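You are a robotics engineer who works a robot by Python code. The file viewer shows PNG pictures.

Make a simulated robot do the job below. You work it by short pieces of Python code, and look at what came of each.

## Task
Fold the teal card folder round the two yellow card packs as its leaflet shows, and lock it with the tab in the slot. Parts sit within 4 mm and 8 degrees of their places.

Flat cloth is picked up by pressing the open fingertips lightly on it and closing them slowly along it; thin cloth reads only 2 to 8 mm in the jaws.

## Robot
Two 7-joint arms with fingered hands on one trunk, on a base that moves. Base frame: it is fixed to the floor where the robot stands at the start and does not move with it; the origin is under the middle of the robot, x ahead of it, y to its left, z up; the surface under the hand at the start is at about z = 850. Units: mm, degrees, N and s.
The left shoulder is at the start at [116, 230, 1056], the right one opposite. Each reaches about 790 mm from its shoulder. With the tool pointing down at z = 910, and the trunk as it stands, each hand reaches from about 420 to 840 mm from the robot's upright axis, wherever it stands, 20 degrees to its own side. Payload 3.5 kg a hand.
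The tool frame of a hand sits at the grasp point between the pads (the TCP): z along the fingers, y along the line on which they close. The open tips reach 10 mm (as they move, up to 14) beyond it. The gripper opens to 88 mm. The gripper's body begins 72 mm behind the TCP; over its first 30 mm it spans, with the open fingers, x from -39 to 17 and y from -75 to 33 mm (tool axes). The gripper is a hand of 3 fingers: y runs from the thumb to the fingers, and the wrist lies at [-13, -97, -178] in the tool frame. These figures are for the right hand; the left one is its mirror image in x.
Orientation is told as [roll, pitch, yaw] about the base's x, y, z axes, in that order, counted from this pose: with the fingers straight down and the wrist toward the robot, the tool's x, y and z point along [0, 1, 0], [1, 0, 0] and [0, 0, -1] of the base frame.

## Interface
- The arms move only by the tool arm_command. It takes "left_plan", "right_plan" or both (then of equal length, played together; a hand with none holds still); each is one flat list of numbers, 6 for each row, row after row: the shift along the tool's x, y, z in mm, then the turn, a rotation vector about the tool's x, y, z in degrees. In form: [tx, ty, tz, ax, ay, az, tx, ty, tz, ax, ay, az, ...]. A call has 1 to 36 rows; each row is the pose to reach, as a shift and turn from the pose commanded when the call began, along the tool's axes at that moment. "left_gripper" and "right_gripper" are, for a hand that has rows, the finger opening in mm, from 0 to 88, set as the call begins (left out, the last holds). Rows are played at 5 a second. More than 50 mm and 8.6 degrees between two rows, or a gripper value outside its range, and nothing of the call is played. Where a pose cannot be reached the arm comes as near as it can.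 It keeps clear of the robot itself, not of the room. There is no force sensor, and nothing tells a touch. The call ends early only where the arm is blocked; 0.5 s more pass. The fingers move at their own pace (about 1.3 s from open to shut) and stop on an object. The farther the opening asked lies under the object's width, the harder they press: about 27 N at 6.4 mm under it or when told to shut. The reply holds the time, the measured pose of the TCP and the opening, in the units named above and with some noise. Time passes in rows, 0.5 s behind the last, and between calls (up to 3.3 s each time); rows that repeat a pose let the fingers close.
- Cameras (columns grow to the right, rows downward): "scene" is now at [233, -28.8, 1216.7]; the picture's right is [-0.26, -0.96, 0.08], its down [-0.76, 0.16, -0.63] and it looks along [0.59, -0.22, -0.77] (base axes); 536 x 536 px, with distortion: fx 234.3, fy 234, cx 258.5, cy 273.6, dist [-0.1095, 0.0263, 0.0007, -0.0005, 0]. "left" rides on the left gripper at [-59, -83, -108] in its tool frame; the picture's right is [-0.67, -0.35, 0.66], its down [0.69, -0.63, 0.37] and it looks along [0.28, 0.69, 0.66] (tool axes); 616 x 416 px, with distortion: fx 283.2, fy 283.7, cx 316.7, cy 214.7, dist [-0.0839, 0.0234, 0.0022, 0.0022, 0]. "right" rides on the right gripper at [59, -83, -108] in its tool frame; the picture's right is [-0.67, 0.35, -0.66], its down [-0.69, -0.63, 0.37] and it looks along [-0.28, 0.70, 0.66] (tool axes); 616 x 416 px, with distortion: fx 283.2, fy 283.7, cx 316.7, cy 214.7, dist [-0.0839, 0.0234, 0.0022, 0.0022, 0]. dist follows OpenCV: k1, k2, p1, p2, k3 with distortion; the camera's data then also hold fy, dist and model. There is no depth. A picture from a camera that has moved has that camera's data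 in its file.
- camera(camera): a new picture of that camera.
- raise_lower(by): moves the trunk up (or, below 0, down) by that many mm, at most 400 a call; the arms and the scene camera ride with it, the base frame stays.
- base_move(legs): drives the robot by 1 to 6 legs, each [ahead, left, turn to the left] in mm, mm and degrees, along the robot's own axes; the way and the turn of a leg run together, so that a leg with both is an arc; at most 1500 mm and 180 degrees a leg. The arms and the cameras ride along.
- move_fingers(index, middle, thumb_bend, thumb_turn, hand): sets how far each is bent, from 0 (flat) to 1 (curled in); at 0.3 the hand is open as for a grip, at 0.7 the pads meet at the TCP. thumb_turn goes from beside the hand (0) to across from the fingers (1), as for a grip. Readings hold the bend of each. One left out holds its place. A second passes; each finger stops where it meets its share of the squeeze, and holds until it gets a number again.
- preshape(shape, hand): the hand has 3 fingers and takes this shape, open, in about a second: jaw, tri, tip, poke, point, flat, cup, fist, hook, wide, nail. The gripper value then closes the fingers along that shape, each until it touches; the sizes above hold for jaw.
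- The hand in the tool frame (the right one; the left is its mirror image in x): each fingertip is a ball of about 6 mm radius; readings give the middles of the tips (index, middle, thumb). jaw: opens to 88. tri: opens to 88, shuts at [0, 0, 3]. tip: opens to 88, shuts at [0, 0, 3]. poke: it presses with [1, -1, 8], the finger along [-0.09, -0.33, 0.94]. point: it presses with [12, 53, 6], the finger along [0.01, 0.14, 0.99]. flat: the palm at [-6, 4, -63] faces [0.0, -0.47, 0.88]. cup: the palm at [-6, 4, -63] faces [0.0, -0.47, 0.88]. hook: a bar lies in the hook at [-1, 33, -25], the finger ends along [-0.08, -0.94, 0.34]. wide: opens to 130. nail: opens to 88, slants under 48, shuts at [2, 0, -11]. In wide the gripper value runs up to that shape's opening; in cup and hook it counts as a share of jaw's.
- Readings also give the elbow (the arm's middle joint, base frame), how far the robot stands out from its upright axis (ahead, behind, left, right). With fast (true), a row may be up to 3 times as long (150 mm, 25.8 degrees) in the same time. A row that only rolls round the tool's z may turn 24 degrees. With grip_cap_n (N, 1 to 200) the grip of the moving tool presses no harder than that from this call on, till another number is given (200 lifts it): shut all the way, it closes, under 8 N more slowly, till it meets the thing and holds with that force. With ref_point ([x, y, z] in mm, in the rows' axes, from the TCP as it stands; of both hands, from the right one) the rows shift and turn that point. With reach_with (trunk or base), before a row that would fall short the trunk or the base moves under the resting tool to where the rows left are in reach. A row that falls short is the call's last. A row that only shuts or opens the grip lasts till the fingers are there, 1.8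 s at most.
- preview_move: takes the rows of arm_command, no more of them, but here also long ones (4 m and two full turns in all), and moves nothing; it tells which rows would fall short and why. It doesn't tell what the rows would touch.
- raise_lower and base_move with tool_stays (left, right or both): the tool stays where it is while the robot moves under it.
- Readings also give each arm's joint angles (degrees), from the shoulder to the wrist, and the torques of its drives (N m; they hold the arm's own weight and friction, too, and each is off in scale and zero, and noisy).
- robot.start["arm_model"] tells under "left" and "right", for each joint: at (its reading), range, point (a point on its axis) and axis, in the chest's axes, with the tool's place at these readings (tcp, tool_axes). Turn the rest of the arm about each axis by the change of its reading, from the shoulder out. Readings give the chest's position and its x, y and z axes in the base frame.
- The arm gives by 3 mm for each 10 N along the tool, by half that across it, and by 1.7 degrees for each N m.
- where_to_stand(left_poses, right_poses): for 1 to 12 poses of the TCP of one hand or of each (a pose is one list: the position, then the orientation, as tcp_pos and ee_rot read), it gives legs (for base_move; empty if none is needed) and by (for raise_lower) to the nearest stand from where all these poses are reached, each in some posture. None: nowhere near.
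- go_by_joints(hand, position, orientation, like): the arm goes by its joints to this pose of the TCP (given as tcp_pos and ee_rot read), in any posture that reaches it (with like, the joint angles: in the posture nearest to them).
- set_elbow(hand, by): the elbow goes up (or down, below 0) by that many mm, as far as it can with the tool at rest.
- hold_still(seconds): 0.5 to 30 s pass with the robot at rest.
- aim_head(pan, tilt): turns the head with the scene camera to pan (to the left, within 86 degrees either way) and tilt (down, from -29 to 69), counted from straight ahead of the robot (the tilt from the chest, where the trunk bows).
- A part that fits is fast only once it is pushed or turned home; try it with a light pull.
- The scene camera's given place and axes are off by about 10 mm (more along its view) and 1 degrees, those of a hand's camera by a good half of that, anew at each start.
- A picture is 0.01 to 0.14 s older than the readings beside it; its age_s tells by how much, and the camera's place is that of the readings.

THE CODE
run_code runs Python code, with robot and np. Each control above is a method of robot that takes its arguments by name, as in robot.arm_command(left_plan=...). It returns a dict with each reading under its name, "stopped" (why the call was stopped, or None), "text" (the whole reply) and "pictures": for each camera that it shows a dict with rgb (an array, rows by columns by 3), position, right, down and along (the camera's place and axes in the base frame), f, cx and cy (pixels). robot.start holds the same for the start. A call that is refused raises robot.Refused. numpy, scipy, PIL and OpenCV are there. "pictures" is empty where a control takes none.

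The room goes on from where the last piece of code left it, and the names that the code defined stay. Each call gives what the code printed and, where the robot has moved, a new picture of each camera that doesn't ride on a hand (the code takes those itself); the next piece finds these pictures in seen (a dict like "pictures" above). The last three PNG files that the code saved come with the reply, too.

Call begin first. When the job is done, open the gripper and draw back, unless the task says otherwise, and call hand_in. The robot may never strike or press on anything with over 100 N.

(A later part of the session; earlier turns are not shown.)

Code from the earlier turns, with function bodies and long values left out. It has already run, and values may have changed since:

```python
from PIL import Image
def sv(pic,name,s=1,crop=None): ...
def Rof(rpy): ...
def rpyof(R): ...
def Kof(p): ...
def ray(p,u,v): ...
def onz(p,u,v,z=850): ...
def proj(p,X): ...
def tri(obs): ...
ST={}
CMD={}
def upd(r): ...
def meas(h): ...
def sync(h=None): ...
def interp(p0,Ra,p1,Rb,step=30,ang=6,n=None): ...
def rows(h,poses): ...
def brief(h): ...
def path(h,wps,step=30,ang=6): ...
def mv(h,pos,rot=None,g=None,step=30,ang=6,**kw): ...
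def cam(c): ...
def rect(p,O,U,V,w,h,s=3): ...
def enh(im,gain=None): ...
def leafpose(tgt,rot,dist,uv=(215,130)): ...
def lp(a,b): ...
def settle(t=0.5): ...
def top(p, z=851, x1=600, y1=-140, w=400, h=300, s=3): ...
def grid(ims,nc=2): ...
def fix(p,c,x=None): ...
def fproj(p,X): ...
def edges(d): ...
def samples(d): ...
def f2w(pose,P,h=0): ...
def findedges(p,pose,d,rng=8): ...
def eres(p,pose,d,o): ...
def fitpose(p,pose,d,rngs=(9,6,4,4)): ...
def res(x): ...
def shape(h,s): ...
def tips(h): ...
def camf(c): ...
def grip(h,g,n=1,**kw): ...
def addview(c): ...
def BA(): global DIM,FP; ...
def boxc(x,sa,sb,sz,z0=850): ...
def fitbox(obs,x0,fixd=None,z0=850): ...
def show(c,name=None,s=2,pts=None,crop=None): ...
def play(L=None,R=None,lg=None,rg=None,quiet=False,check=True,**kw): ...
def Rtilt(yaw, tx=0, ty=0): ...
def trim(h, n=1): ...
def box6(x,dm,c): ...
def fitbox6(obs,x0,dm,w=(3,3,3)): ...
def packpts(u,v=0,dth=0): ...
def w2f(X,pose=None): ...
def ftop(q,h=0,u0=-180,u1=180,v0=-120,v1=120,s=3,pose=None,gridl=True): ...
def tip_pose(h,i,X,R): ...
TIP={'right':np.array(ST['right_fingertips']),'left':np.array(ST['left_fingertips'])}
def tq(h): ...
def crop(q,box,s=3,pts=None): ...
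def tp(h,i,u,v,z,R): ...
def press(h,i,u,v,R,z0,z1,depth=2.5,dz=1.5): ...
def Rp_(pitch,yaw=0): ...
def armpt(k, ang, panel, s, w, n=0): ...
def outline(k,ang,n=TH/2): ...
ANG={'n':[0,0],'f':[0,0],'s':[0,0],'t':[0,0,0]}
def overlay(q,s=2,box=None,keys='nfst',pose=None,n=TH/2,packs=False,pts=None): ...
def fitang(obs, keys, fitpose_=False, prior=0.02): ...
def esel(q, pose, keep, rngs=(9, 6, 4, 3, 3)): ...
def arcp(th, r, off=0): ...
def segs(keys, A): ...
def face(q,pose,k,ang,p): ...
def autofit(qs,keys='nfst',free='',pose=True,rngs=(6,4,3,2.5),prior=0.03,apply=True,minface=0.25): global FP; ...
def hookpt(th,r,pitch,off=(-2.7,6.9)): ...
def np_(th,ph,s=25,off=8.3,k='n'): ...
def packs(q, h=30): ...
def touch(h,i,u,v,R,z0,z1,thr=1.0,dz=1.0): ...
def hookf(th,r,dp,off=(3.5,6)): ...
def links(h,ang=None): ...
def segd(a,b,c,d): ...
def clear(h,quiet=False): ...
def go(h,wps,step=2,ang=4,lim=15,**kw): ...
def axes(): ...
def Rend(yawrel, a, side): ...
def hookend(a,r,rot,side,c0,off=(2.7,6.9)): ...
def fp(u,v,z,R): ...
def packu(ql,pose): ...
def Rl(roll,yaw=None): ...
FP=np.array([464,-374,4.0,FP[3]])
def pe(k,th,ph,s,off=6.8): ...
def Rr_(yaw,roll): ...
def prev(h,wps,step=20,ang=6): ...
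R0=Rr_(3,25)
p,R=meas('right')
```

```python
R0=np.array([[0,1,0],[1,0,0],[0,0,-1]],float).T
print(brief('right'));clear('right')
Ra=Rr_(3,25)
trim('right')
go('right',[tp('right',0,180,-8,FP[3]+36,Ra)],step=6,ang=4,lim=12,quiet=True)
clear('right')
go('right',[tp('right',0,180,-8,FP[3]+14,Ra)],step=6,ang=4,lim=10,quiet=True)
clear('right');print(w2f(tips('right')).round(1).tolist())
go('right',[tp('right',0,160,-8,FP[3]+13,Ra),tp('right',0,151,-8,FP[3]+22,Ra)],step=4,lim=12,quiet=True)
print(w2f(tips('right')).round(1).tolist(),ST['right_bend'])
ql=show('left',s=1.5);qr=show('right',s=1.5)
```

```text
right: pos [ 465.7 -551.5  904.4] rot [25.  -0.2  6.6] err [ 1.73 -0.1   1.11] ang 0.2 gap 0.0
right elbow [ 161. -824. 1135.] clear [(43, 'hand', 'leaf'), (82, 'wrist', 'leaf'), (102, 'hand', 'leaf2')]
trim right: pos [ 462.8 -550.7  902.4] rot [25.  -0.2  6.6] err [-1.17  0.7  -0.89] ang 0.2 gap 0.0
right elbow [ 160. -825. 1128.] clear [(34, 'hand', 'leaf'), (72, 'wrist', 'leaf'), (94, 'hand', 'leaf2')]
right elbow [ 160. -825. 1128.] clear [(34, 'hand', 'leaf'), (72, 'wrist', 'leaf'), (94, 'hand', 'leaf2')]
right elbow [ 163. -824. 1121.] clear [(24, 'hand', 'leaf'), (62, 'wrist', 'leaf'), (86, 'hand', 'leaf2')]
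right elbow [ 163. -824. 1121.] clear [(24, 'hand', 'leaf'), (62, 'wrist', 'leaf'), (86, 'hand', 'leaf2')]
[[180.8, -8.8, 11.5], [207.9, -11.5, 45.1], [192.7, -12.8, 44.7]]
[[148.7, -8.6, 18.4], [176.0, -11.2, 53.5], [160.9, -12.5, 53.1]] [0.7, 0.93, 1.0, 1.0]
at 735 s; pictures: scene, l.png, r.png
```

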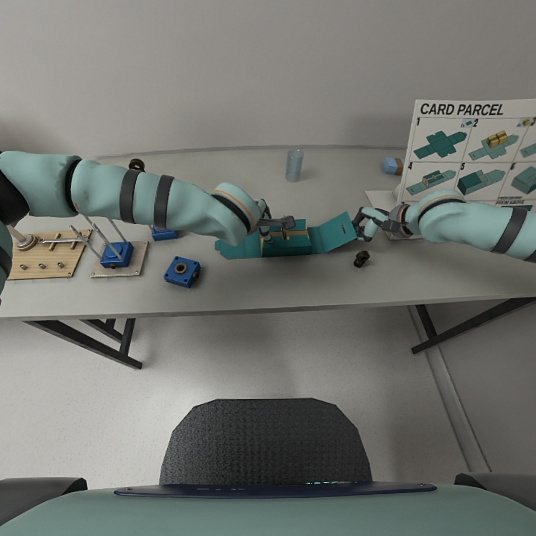

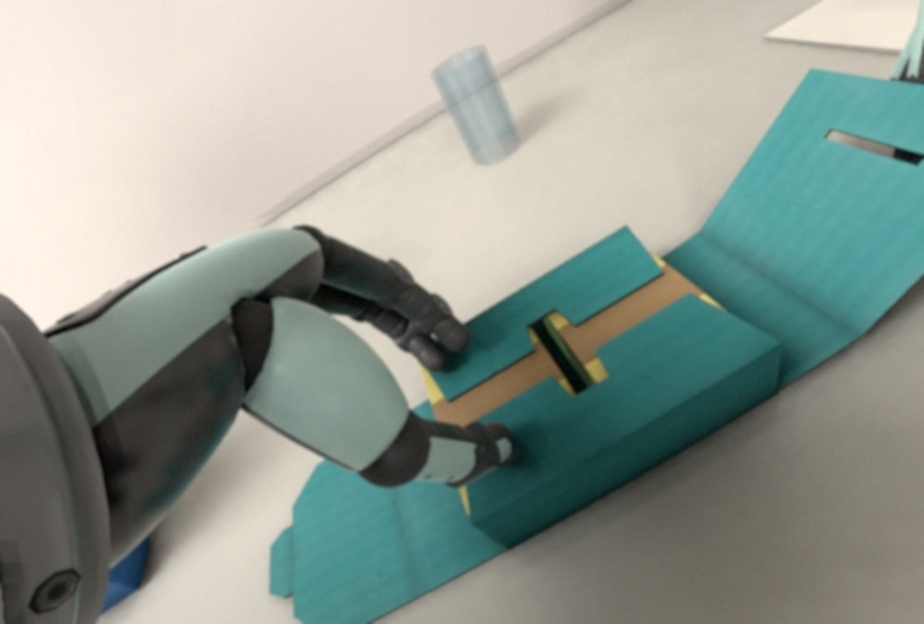

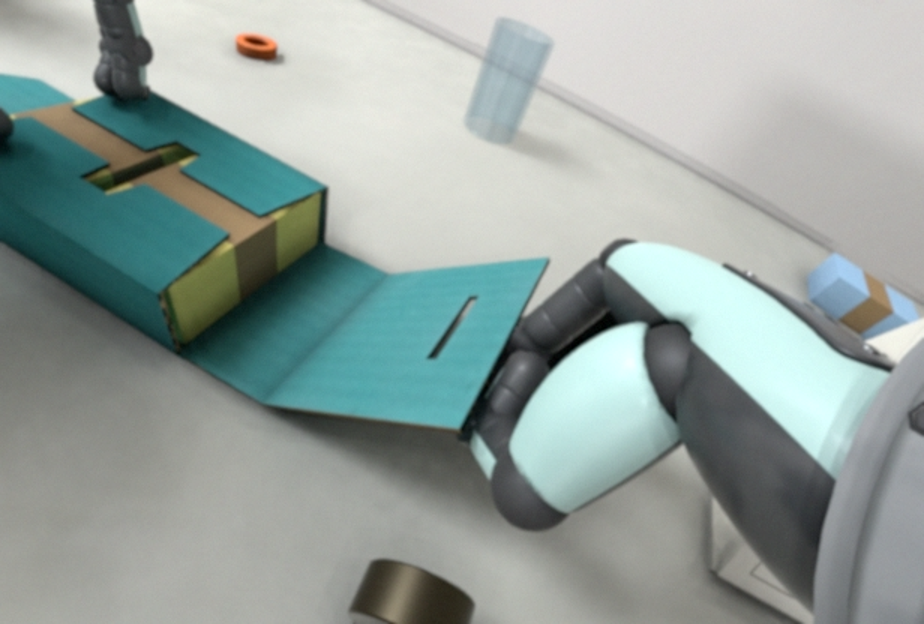

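```python
for a,y,r in [((8,27,66),4,32),((18,34,64),6,36),((40,38,60),10,36),((65,39,55),16,35)]:
    u,z=pe('s',*a)
    go('right',[tp('right',0,u,-4,z,Rr_(y,r))],step=4,ang=3,lim=12,quiet=True)
    print(a,round(u,1),round(z-FP[3],1),w2f(tips('right'))[0].round(1),ST['right_bend'][0],w2f(tips('left'))[2].round(1))
ANG['s']=[65,39]
ql=camf('left');qr=camf('right')
Image.fromarray(overlay(ql,1.5,keys='nfs')).save('l.png');Image.fromarray(overlay(qr,1.5,keys='nfs')).save('r.png')
```

```text
(8, 27, 66) 149.8 36.3 [147.9  -4.1  33.2] 0.71 [-37.5 -24.3  41. ]
(18, 34, 64) 135.2 56.2 [133.5  -6.7  53.8] 0.71 [-37.5 -24.3  41. ]
(40, 38, 60) 103.1 78.9 [102.8 -11.4  79.1] 0.74 [-37.4 -24.2  41. ]
(65, 39, 55) 65.3 85.8 [ 66.6 -12.6  86.6] 0.74 [-37.5 -24.3  41. ]
at 743 s; pictures: scene, l.png, r.png
```

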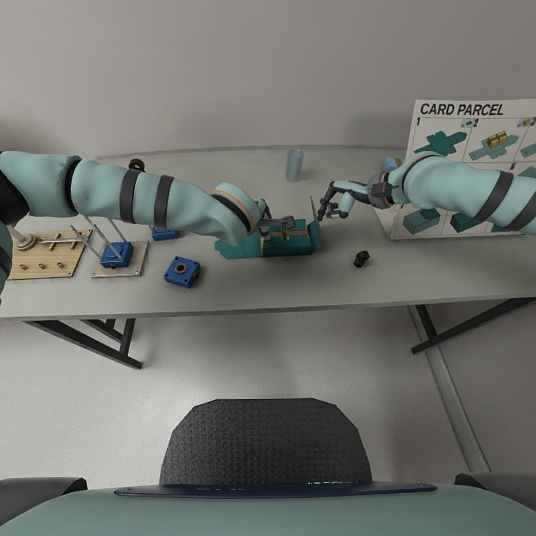

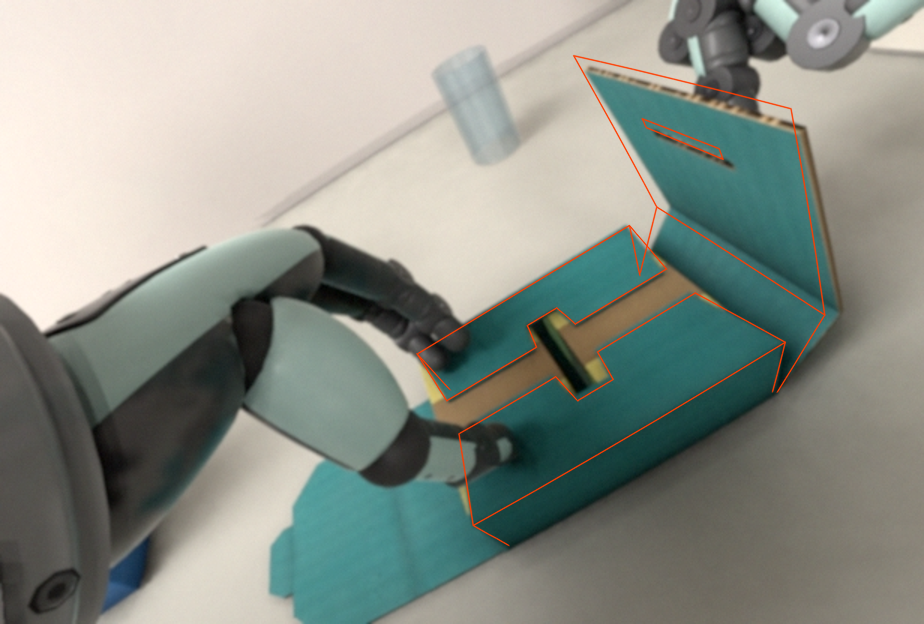

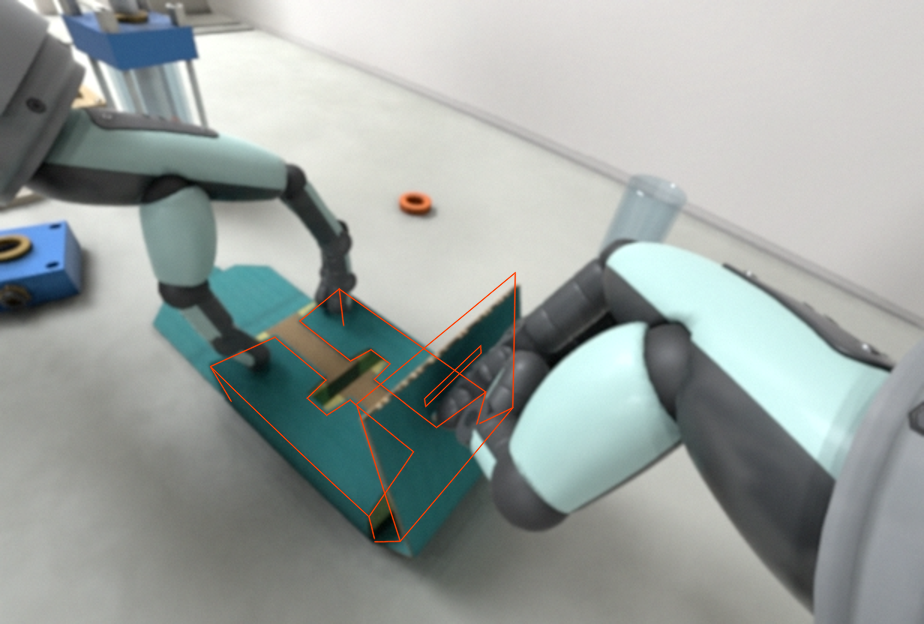

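```python
TIP['right']=np.array(ST['right_fingertips'])
for a,y,r in [((72,50,55),22,35),((90,50,50),28,34)]:
    u,z=pe('s',*a)
    go('right',[tp('right',0,u,-8,z,Rr_(y,r))],step=4,ang=3,lim=12,quiet=True)
    print(a,round(u,1),round(z-FP[3],1),w2f(tips('right'))[0].round(1),ST['right_bend'][0],w2f(tips('left'))[2].round(1))
ANG['s']=[88,53]
ql=camf('left');qr=camf('right')
autofit([ql,qr],keys='s',free='s',pose=False)
Image.fromarray(overlay(ql,1.5,keys='nfs')).save('l.png');Image.fromarray(overlay(qr,1.5,keys='nfs')).save('r.png')
```

```text
(72, 50, 55) 44.6 82.6 [43.6 -8.7 81.8] 0.73 [-36.8 -24.1  41.1]
(90, 50, 50) 23.3 71.4 [20.2 -5.8 69.7] 0.73 [-36.9 -23.8  41.1]
{'s': array([83.3, 61. ])} [ 462.16 -376.6     3.6   850.91] rms 0.2 {'s1': 11}
at 746 s; pictures: scene, l.png, r.png
```

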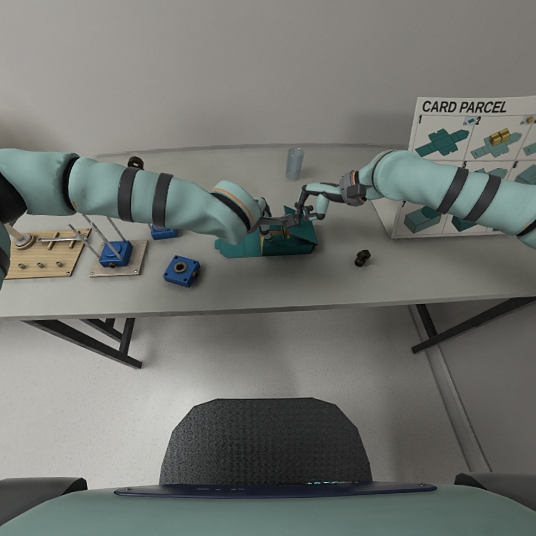

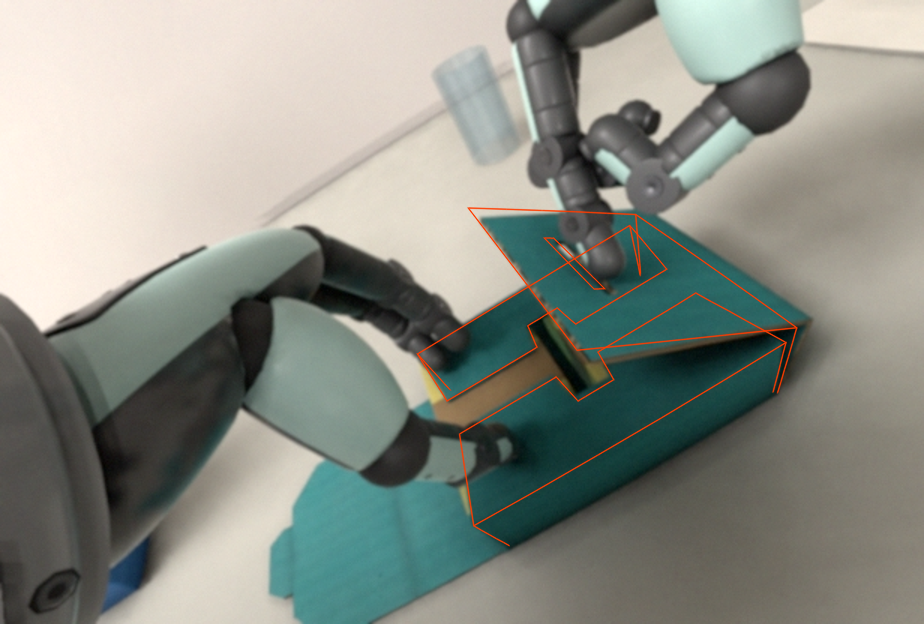

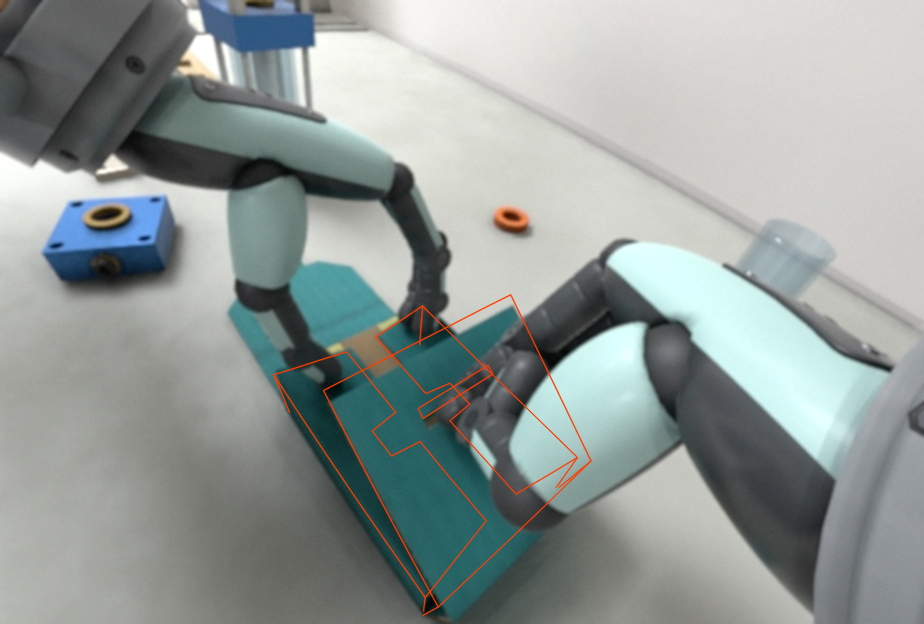

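```python
for a,y,r in [((84,62,56),30,33),((92,60,56),32,32)]:
    u,z=pe('s',*a)
    go('right',[tp('right',0,u,-8,z,Rr_(y,r))],step=2.5,ang=3,lim=12,quiet=True)
    print(a,round(u,1),round(z-FP[3],1),w2f(tips('right'))[0].round(1),ST['right_bend'][0],w2f(tips('left'))[2].round(1))
ANG['s']=[90,62]
ql=camf('left');qr=camf('right')
Image.fromarray(overlay(ql,3,box=(220,90,560,400),keys='s')).save('l.png');Image.fromarray(overlay(qr,1.5,keys='s')).save('r.png')
```

```text
(84, 62, 56) 18.2 70.9 [16.9 -8.4 68.2] 0.74 [-36.9 -24.   41.1]
(92, 60, 56) 9.7 66.4 [  9.8 -10.5  67. ] 0.74 [-36.8 -24.   41.1]
at 748 s; pictures: scene, l.png, r.png
```

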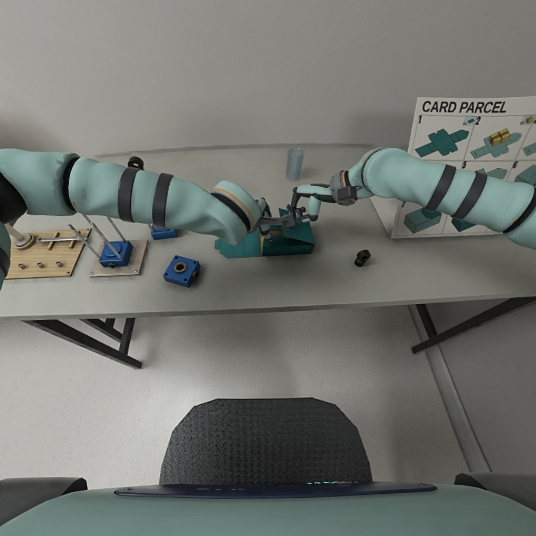

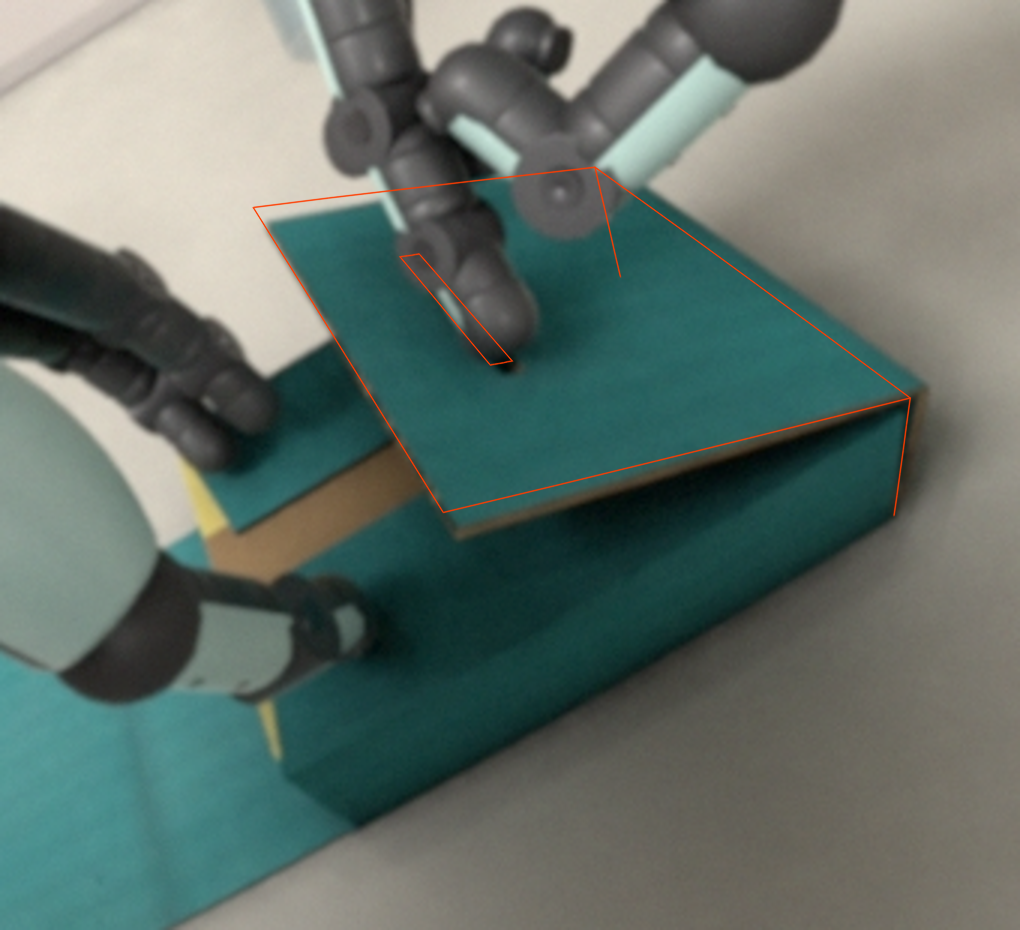

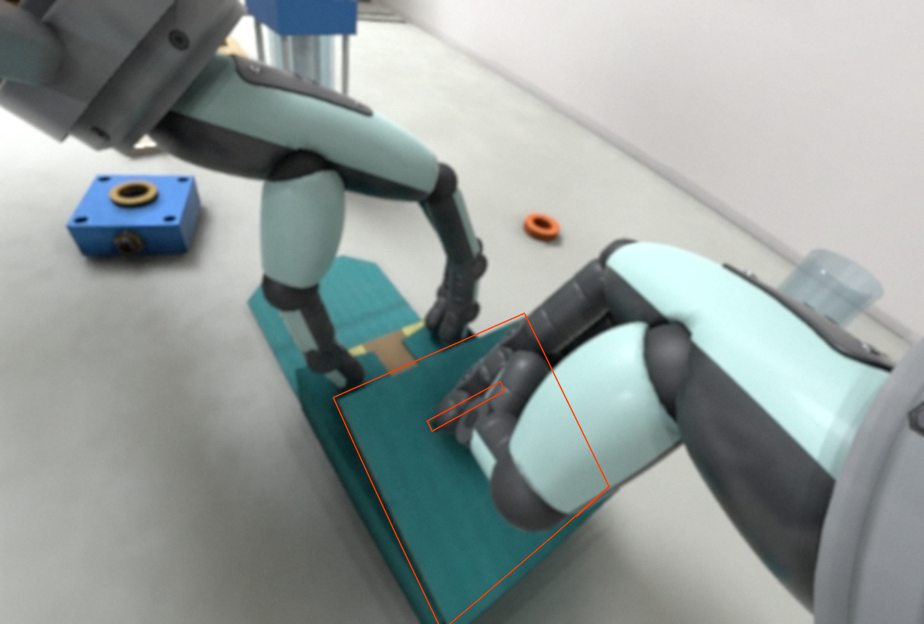

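```python
for a,y,r in [((93,66,58),33,32),((93,76,58),34,32),((93,84,57.5),35,32)]:
    u,z=pe('s',*a)
    go('right',[tp('right',0,u,-8,z,Rr_(y,r))],step=2.5,ang=3,lim=12,quiet=True)
    print(a,round(u,1),round(z-FP[3],1),w2f(tips('right'))[0].round(1),ST['right_bend'][0],w2f(tips('left'))[2].round(1),tq('right'))
ANG['s']=[92,85]
ql=camf('left');qr=camf('right')
Image.fromarray(overlay(ql,3,box=(220,90,560,400),keys='s')).save('l.png');Image.fromarray(overlay(qr,1.5,keys='s')).save('r.png')
```

```text
(93, 66, 58) 3.7 61.2 [-0.2 -9.3 58.7] 0.73 [-36.8 -24.1  41.1] [13.2   4.97  6.79 -0.08]
(93, 76, 58) -0.3 51.8 [-2.6 -4.5 49. ] 0.73 [-36.8 -24.   41.1] [13.64  4.81  6.25  0.51]
(93, 84, 57.5) -1.7 43.9 [ -1.5 -10.2  43.7] 0.75 [-36.8 -24.   41.1] [13.44  5.08  6.26  0.52]
at 752 s; pictures: scene, l.png, r.png
```

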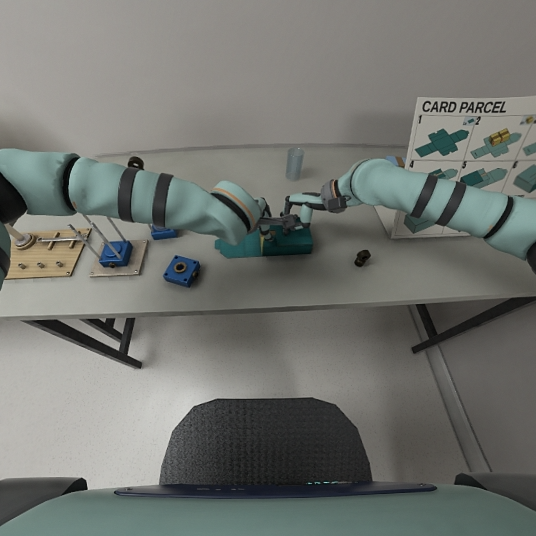

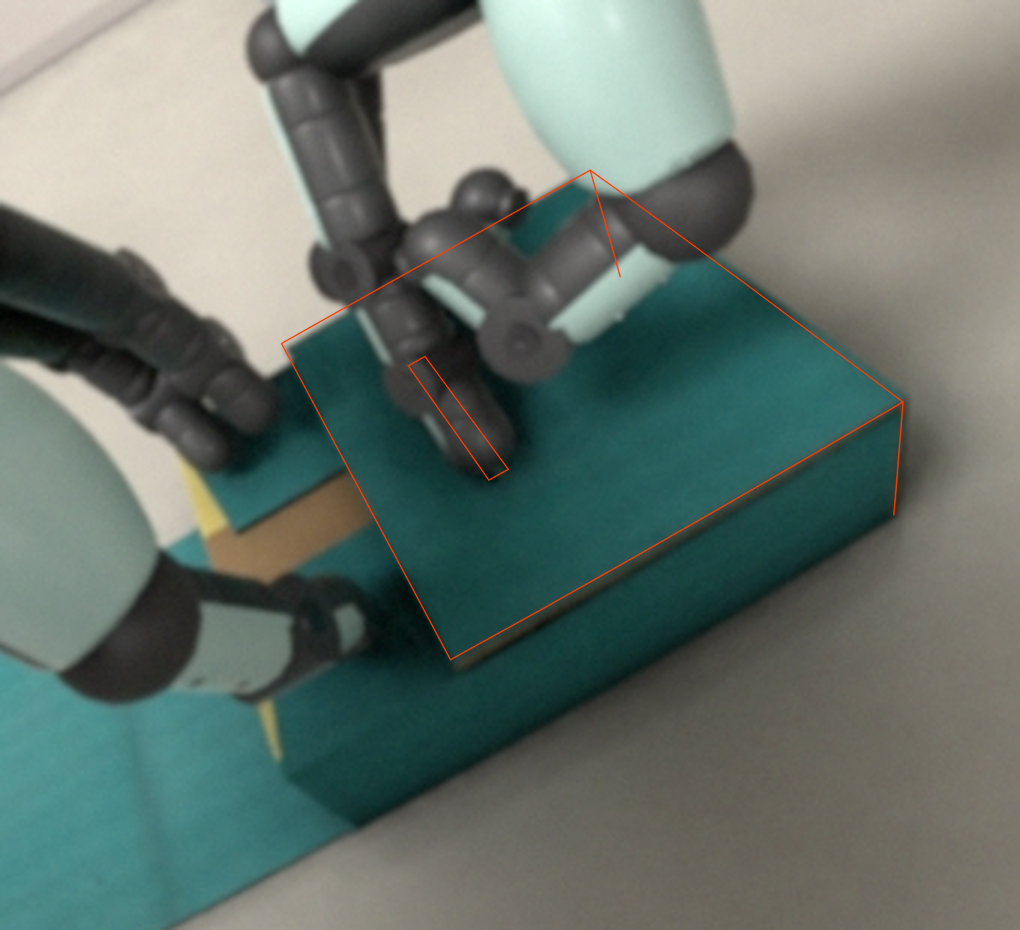

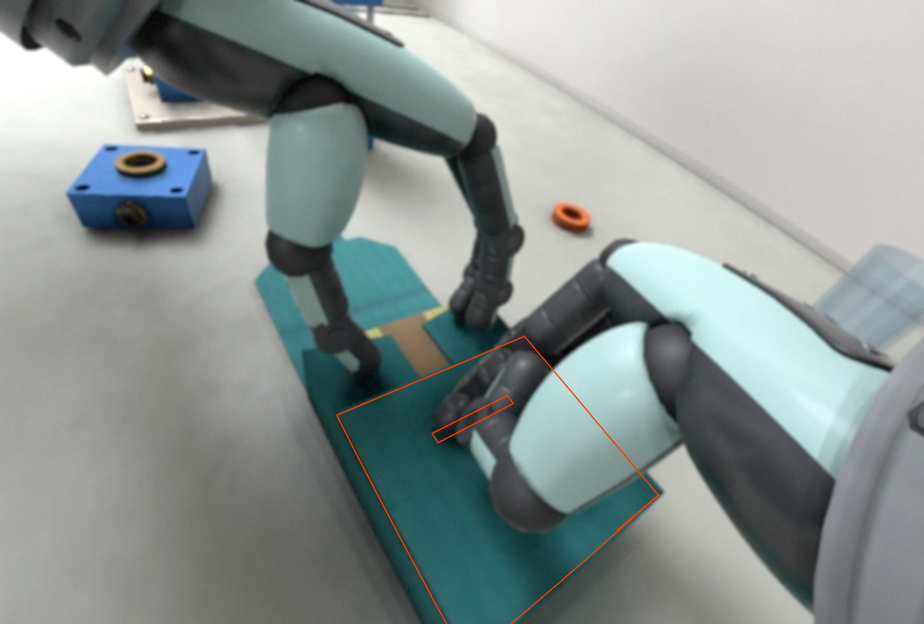

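```python
Rh=Rr_(35,32)
for a in [(91,76,57,6.8),(80,68,57,6.8),(66,62,55,9),(62,58,48,16),(62,58,33,14)]:
    u,z=pe('s',*a)
    go('right',[tp('right',0,u,-5,z,Rh)],step=5,ang=3,lim=12,quiet=True)
print(w2f(tips('right'))[0].round(1),ST['right_bend'][0])
ANG['s']=[66,62]
ql=camf('left');qr=camf('right')
autofit([ql,qr],keys='s',free='s',pose=False)
Image.fromarray(overlay(ql,1.5,keys='nfs')).save('l.png');Image.fromarray(overlay(qr,1.5,keys='s')).save('r.png')
```

```text
[66.5 -1.7 63.1] 0.71
{'s': array([66.8, 60.5])} [ 462.16 -376.6     3.6   850.91] rms 0.26 {'s0': 1, 's1': 16}
at 759 s; pictures: scene, l.png, r.png
```

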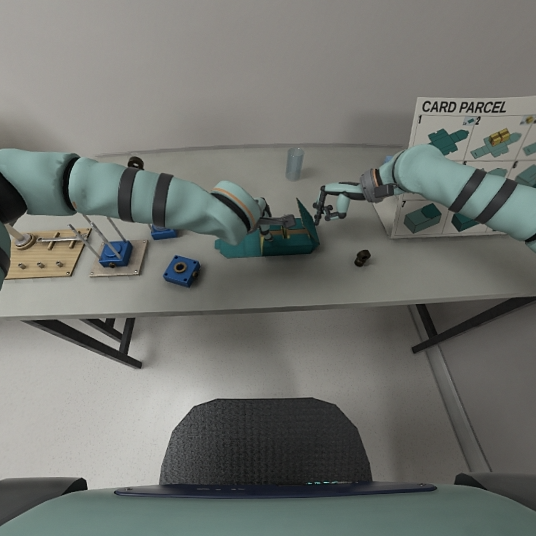

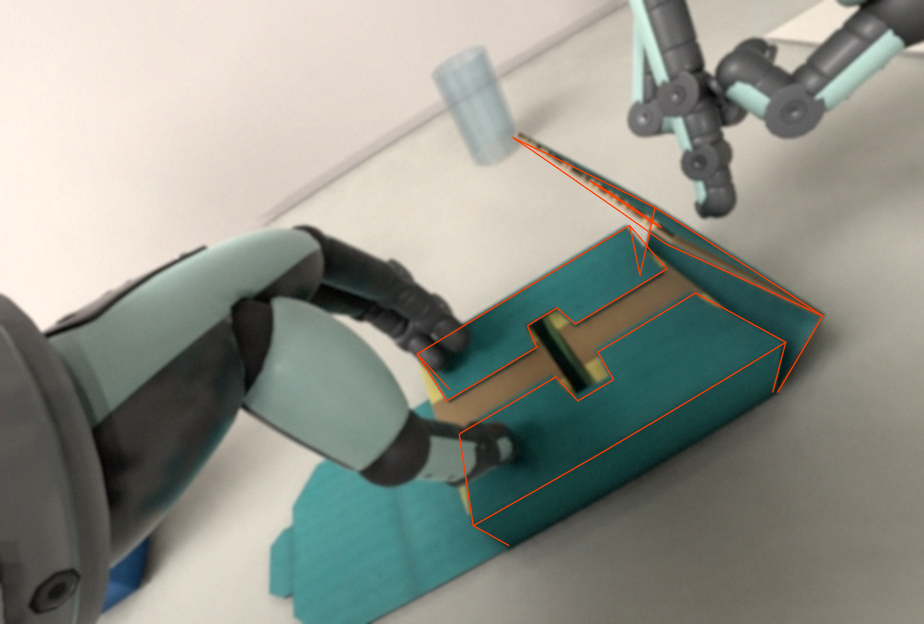

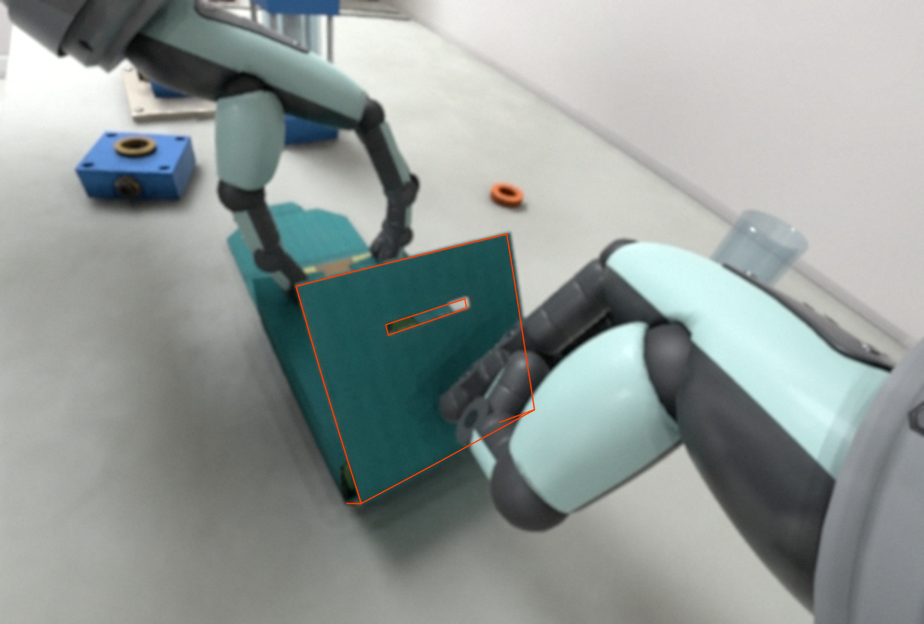

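```python
TIP['right']=np.array(ST['right_fingertips'])
for a in [(67,61,33),(80,68,32),(91,76,31),(92,84,30.5)]:
    u,z=pe('s',*a)
    go('right',[tp('right',0,u,-2,z,Rh)],step=3,ang=3,lim=12,quiet=True)
    print(a,round(u,1),round(z-FP[3],1),w2f(tips('right'))[0].round(1),ST['right_bend'][0],tq('right'))
ANG['s']=[91,86]
ql=camf('left');qr=camf('right')
Image.fromarray(overlay(ql,3,box=(220,90,560,400),keys='s')).save('l.png');Image.fromarray(overlay(qr,1.5,keys='s')).save('r.png')
```

```text
(67, 61, 33) 55.9 61.5 [55.5 -2.7 60.3] 0.71 [13.37  5.6   6.52  0.04]
(80, 68, 32) 39.7 56.3 [36.2 -4.2 54.2] 0.71 [13.46  5.6   6.46 -0.13]
(91, 76, 31) 27.9 47.7 [25.5 -4.7 46.6] 0.71 [13.43  5.67  6.18  0.31]
(92, 84, 30.5) 26.0 43.0 [24.  -3.8 44.2] 0.71 [10.84  4.98  3.98  0.84]
at 764 s; pictures: scene, l.png, r.png
```

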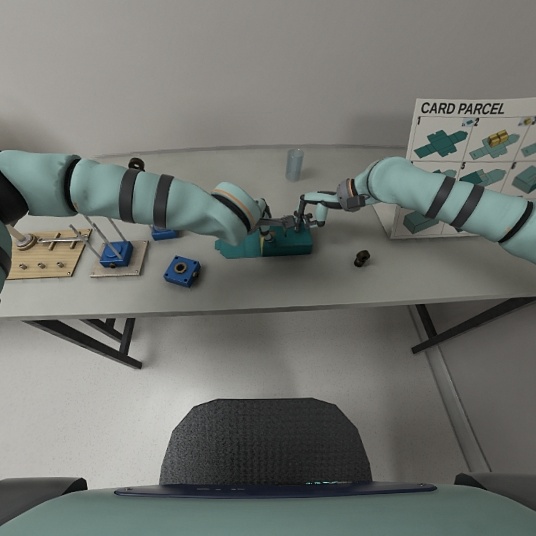

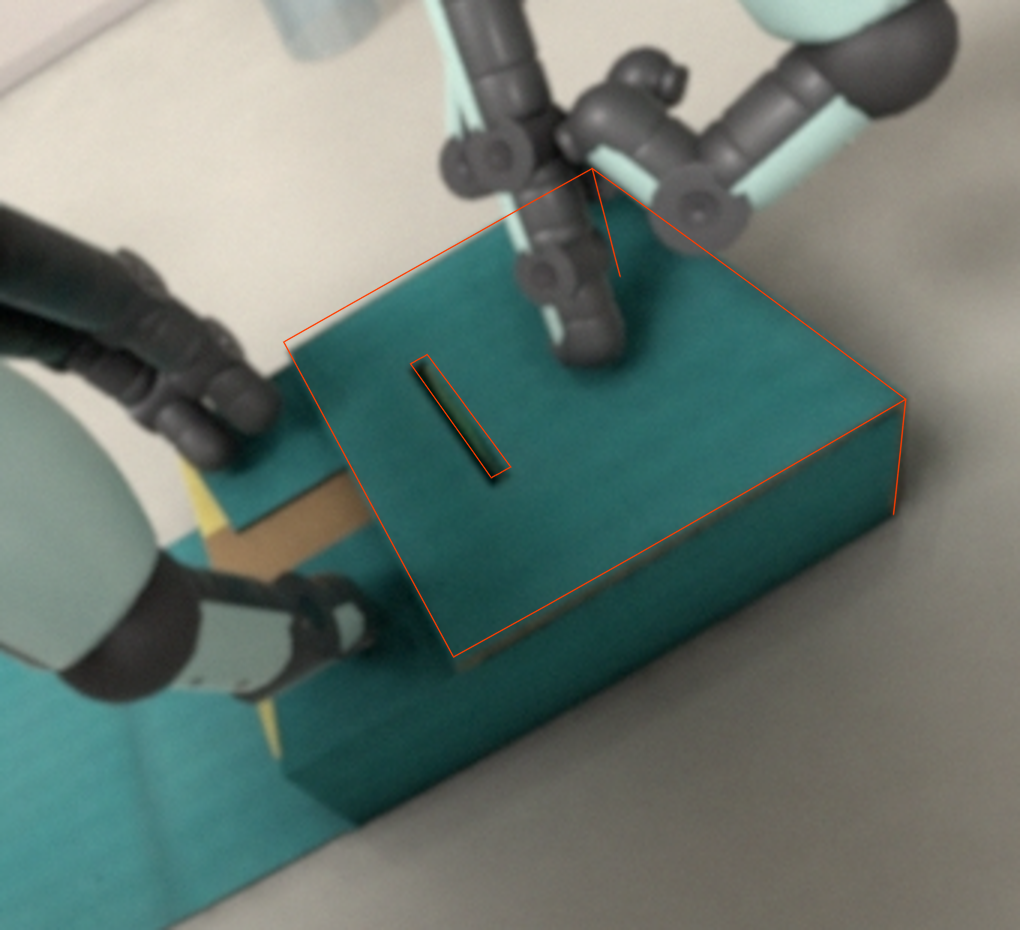

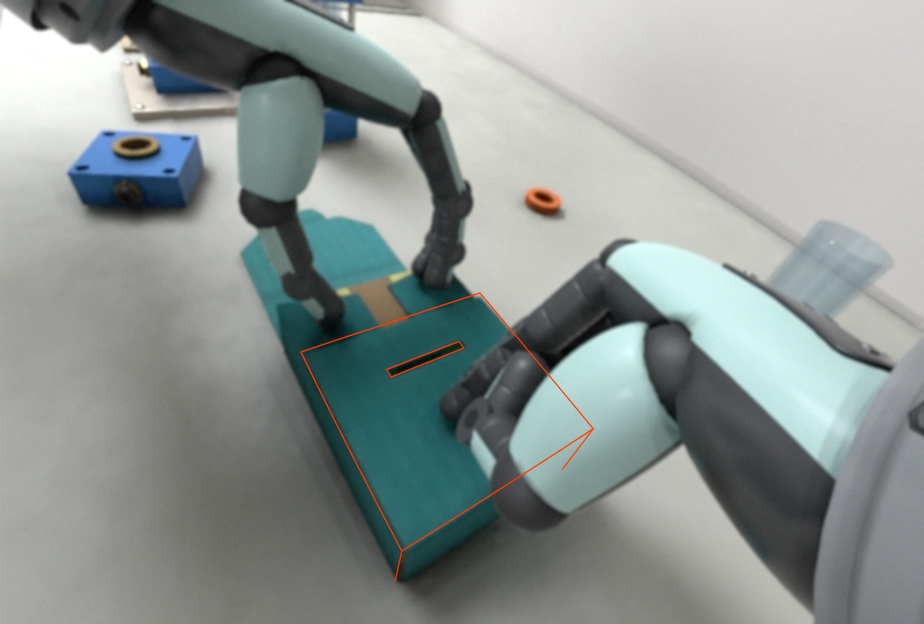

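```python
for z in (41.5,39.8):
    go('right',[tp('right',0,26.5,-2,FP[3]+z,Rh)],step=1,quiet=True)
    print(z,w2f(tips('right'))[0].round(1),ST['right_bend'][0],tq('right'))
p,R=CMD['left']
go('left',[(p+[0,0,5],R),(p+[0,3,12],R),(p+[0,20,45],R)],step=3,quiet=True)
print(w2f(tips('right'))[0].round(1),ST['right_bend'][0],tq('right'))
ANG['s']=[91,88]
ql=camf('left');qr=camf('right')
Image.fromarray(overlay(ql,3,box=(220,120,560,416),keys='nfs')).save('l.png');Image.fromarray(overlay(qr,3,box=(120,100,440,416),keys='nfst')).save('r.png')
```

```text
41.5 [24.9 -4.3 43.5] 0.71 [8.21 4.11 2.22 0.  ]
39.8 [24.8 -3.2 45.1] 0.72 [8.29 3.95 1.45 0.12]
[24.5 -3.2 44.1] 0.72 [ 8.48  4.63  1.77 -0.36]
at 771 s; pictures: scene, l.png, r.png
```

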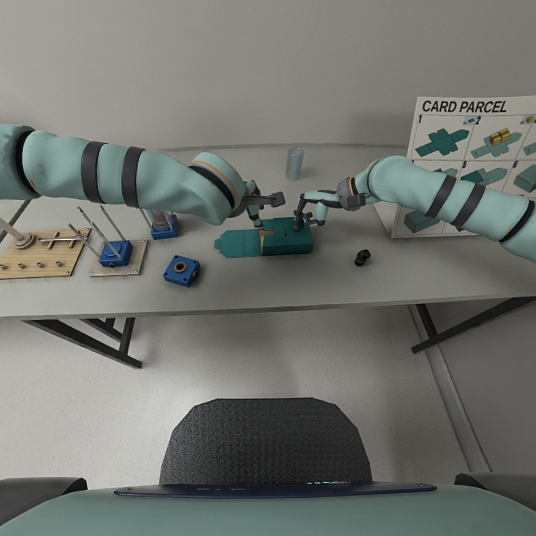

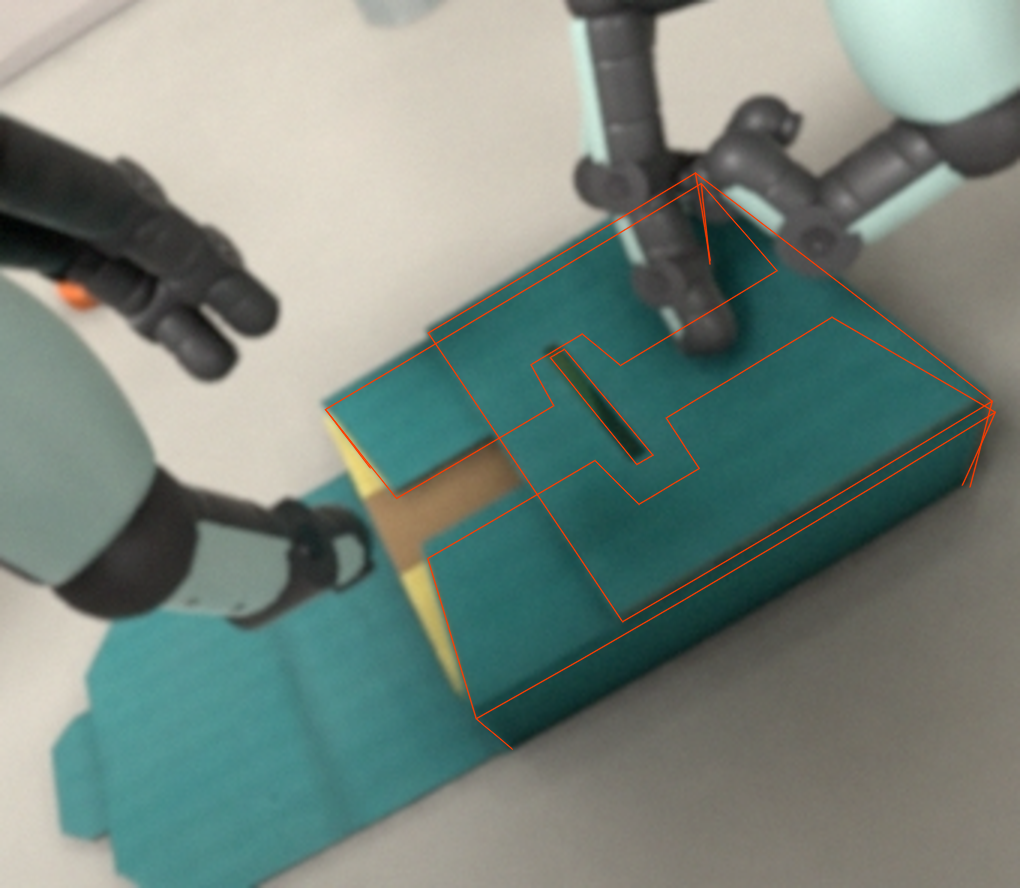

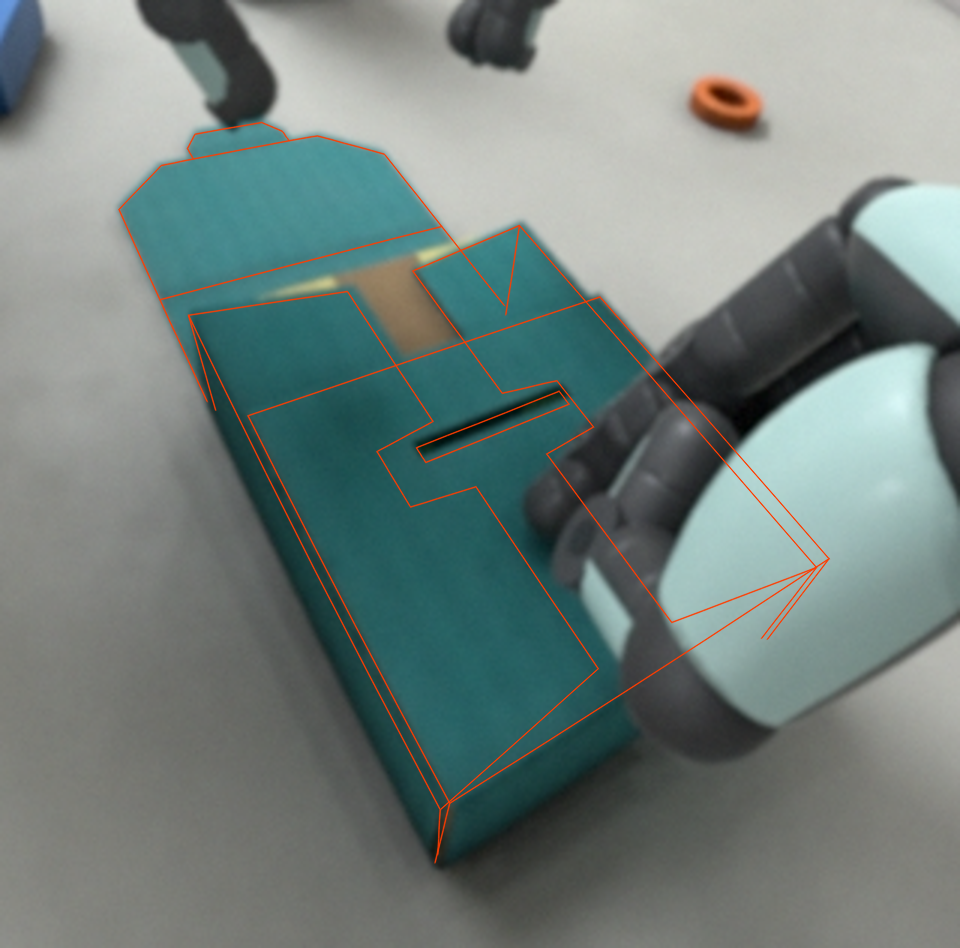

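```python
import linecache
ks=[k for k in linecache.cache if k.startswith('code')]
print(len(ks),ks[-40:])
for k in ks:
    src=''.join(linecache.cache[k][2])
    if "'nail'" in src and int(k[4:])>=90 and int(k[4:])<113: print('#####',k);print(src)
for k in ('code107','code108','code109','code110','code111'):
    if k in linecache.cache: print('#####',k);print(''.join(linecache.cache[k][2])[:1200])
```

```text
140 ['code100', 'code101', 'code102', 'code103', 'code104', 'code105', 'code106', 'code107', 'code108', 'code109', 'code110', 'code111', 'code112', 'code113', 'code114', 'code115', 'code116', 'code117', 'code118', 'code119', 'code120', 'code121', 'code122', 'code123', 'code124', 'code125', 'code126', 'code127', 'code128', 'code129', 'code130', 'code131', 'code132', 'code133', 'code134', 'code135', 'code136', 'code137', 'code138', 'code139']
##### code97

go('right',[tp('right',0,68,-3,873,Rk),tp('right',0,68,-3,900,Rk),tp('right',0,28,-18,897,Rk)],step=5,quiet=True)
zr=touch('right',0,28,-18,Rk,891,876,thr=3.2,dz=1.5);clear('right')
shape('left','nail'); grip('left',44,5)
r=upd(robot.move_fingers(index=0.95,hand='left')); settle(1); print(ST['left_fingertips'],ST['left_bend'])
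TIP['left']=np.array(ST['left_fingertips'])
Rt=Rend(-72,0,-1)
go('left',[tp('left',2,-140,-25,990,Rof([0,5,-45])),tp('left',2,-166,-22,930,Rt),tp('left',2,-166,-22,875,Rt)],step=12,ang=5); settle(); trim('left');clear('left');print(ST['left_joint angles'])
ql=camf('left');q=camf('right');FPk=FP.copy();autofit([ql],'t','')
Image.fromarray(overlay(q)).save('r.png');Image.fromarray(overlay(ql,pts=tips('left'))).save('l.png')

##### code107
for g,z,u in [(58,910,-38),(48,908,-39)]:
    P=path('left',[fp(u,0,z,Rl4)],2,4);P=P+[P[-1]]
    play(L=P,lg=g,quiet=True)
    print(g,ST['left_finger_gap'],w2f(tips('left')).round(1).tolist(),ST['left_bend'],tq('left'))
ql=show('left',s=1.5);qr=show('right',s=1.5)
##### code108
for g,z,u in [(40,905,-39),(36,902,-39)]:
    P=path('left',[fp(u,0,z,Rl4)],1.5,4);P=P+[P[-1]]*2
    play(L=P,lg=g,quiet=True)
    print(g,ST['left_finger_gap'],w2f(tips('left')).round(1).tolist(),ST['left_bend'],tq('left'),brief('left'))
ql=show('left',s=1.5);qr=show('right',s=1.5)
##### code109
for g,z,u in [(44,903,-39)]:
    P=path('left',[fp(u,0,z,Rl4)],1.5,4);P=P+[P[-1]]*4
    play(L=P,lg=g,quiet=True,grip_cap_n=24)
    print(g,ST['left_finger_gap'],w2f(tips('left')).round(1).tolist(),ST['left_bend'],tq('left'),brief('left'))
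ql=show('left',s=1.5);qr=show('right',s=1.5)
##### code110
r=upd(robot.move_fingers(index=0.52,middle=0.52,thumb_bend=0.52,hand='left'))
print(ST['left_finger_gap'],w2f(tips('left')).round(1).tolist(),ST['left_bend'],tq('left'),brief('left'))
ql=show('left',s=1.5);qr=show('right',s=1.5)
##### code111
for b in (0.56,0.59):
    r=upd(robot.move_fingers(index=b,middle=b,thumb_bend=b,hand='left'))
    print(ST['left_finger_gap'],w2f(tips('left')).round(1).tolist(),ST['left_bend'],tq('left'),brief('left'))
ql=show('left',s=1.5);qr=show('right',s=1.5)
at 771 s; pictures: none, as the robot has not moved
```

```python
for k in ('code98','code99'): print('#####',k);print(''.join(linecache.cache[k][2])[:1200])
go('left',[fp(-100,-5,965,Rof([-10,0,-25]))],step=12,ang=5,quiet=True)
play(L=[CMD['left']],quiet=True,grip_cap_n=12)
shape('left','nail'); grip('left',44,5)
r=upd(robot.move_fingers(index=0.95,hand='left')); settle(1); print(ST['left_fingertips'],ST['left_bend'])
TIP['left']=np.array(ST['left_fingertips'])
Rt=Rend(-68,0,-1)
go('left',[tp('left',2,-150,-5,960,Rof([0,0,-45])),tp('left',2,-178,-4,930,Rt)],step=12,ang=5,lim=20);clear('left');print(ST['left_joint angles'])
ql=camf('left');qr=camf('right');FPk=FP.copy();autofit([ql,qr],'t','',apply=False)
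Image.fromarray(overlay(ql,pts=tips('left'))).save('l.png')
print(w2f(tips('right'))[0].round(1),ST['right_bend'][0],tq('right'))
```

```text
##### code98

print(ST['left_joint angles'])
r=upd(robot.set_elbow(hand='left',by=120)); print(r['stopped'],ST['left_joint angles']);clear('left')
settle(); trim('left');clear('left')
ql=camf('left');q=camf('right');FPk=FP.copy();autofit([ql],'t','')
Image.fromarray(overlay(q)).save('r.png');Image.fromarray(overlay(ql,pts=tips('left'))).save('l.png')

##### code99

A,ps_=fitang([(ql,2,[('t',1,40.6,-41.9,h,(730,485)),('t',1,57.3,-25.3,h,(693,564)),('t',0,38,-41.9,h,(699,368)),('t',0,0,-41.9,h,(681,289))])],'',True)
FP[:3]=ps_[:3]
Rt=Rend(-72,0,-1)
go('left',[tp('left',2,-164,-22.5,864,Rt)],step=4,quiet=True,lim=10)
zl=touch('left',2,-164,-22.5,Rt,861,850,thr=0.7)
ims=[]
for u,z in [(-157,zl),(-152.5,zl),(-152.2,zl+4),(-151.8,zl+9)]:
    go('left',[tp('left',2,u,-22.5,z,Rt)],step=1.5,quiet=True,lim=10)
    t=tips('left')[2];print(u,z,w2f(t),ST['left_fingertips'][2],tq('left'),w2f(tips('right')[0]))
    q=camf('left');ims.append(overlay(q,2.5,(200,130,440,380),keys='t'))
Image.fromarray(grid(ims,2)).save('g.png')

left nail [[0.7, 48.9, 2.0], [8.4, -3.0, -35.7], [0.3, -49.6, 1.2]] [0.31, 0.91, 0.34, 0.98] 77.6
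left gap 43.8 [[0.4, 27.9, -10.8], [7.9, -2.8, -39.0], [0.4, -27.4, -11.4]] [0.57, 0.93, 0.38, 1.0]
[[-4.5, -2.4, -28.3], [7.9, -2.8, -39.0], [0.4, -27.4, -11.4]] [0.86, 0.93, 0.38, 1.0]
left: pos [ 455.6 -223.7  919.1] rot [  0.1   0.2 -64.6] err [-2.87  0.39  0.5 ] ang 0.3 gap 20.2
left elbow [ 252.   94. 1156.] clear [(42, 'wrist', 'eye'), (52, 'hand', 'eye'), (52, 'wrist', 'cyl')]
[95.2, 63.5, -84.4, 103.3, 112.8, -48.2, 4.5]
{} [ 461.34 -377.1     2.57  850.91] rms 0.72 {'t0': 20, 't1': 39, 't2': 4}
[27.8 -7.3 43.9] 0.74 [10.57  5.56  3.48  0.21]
at 782 s; pictures: scene, l.png
```

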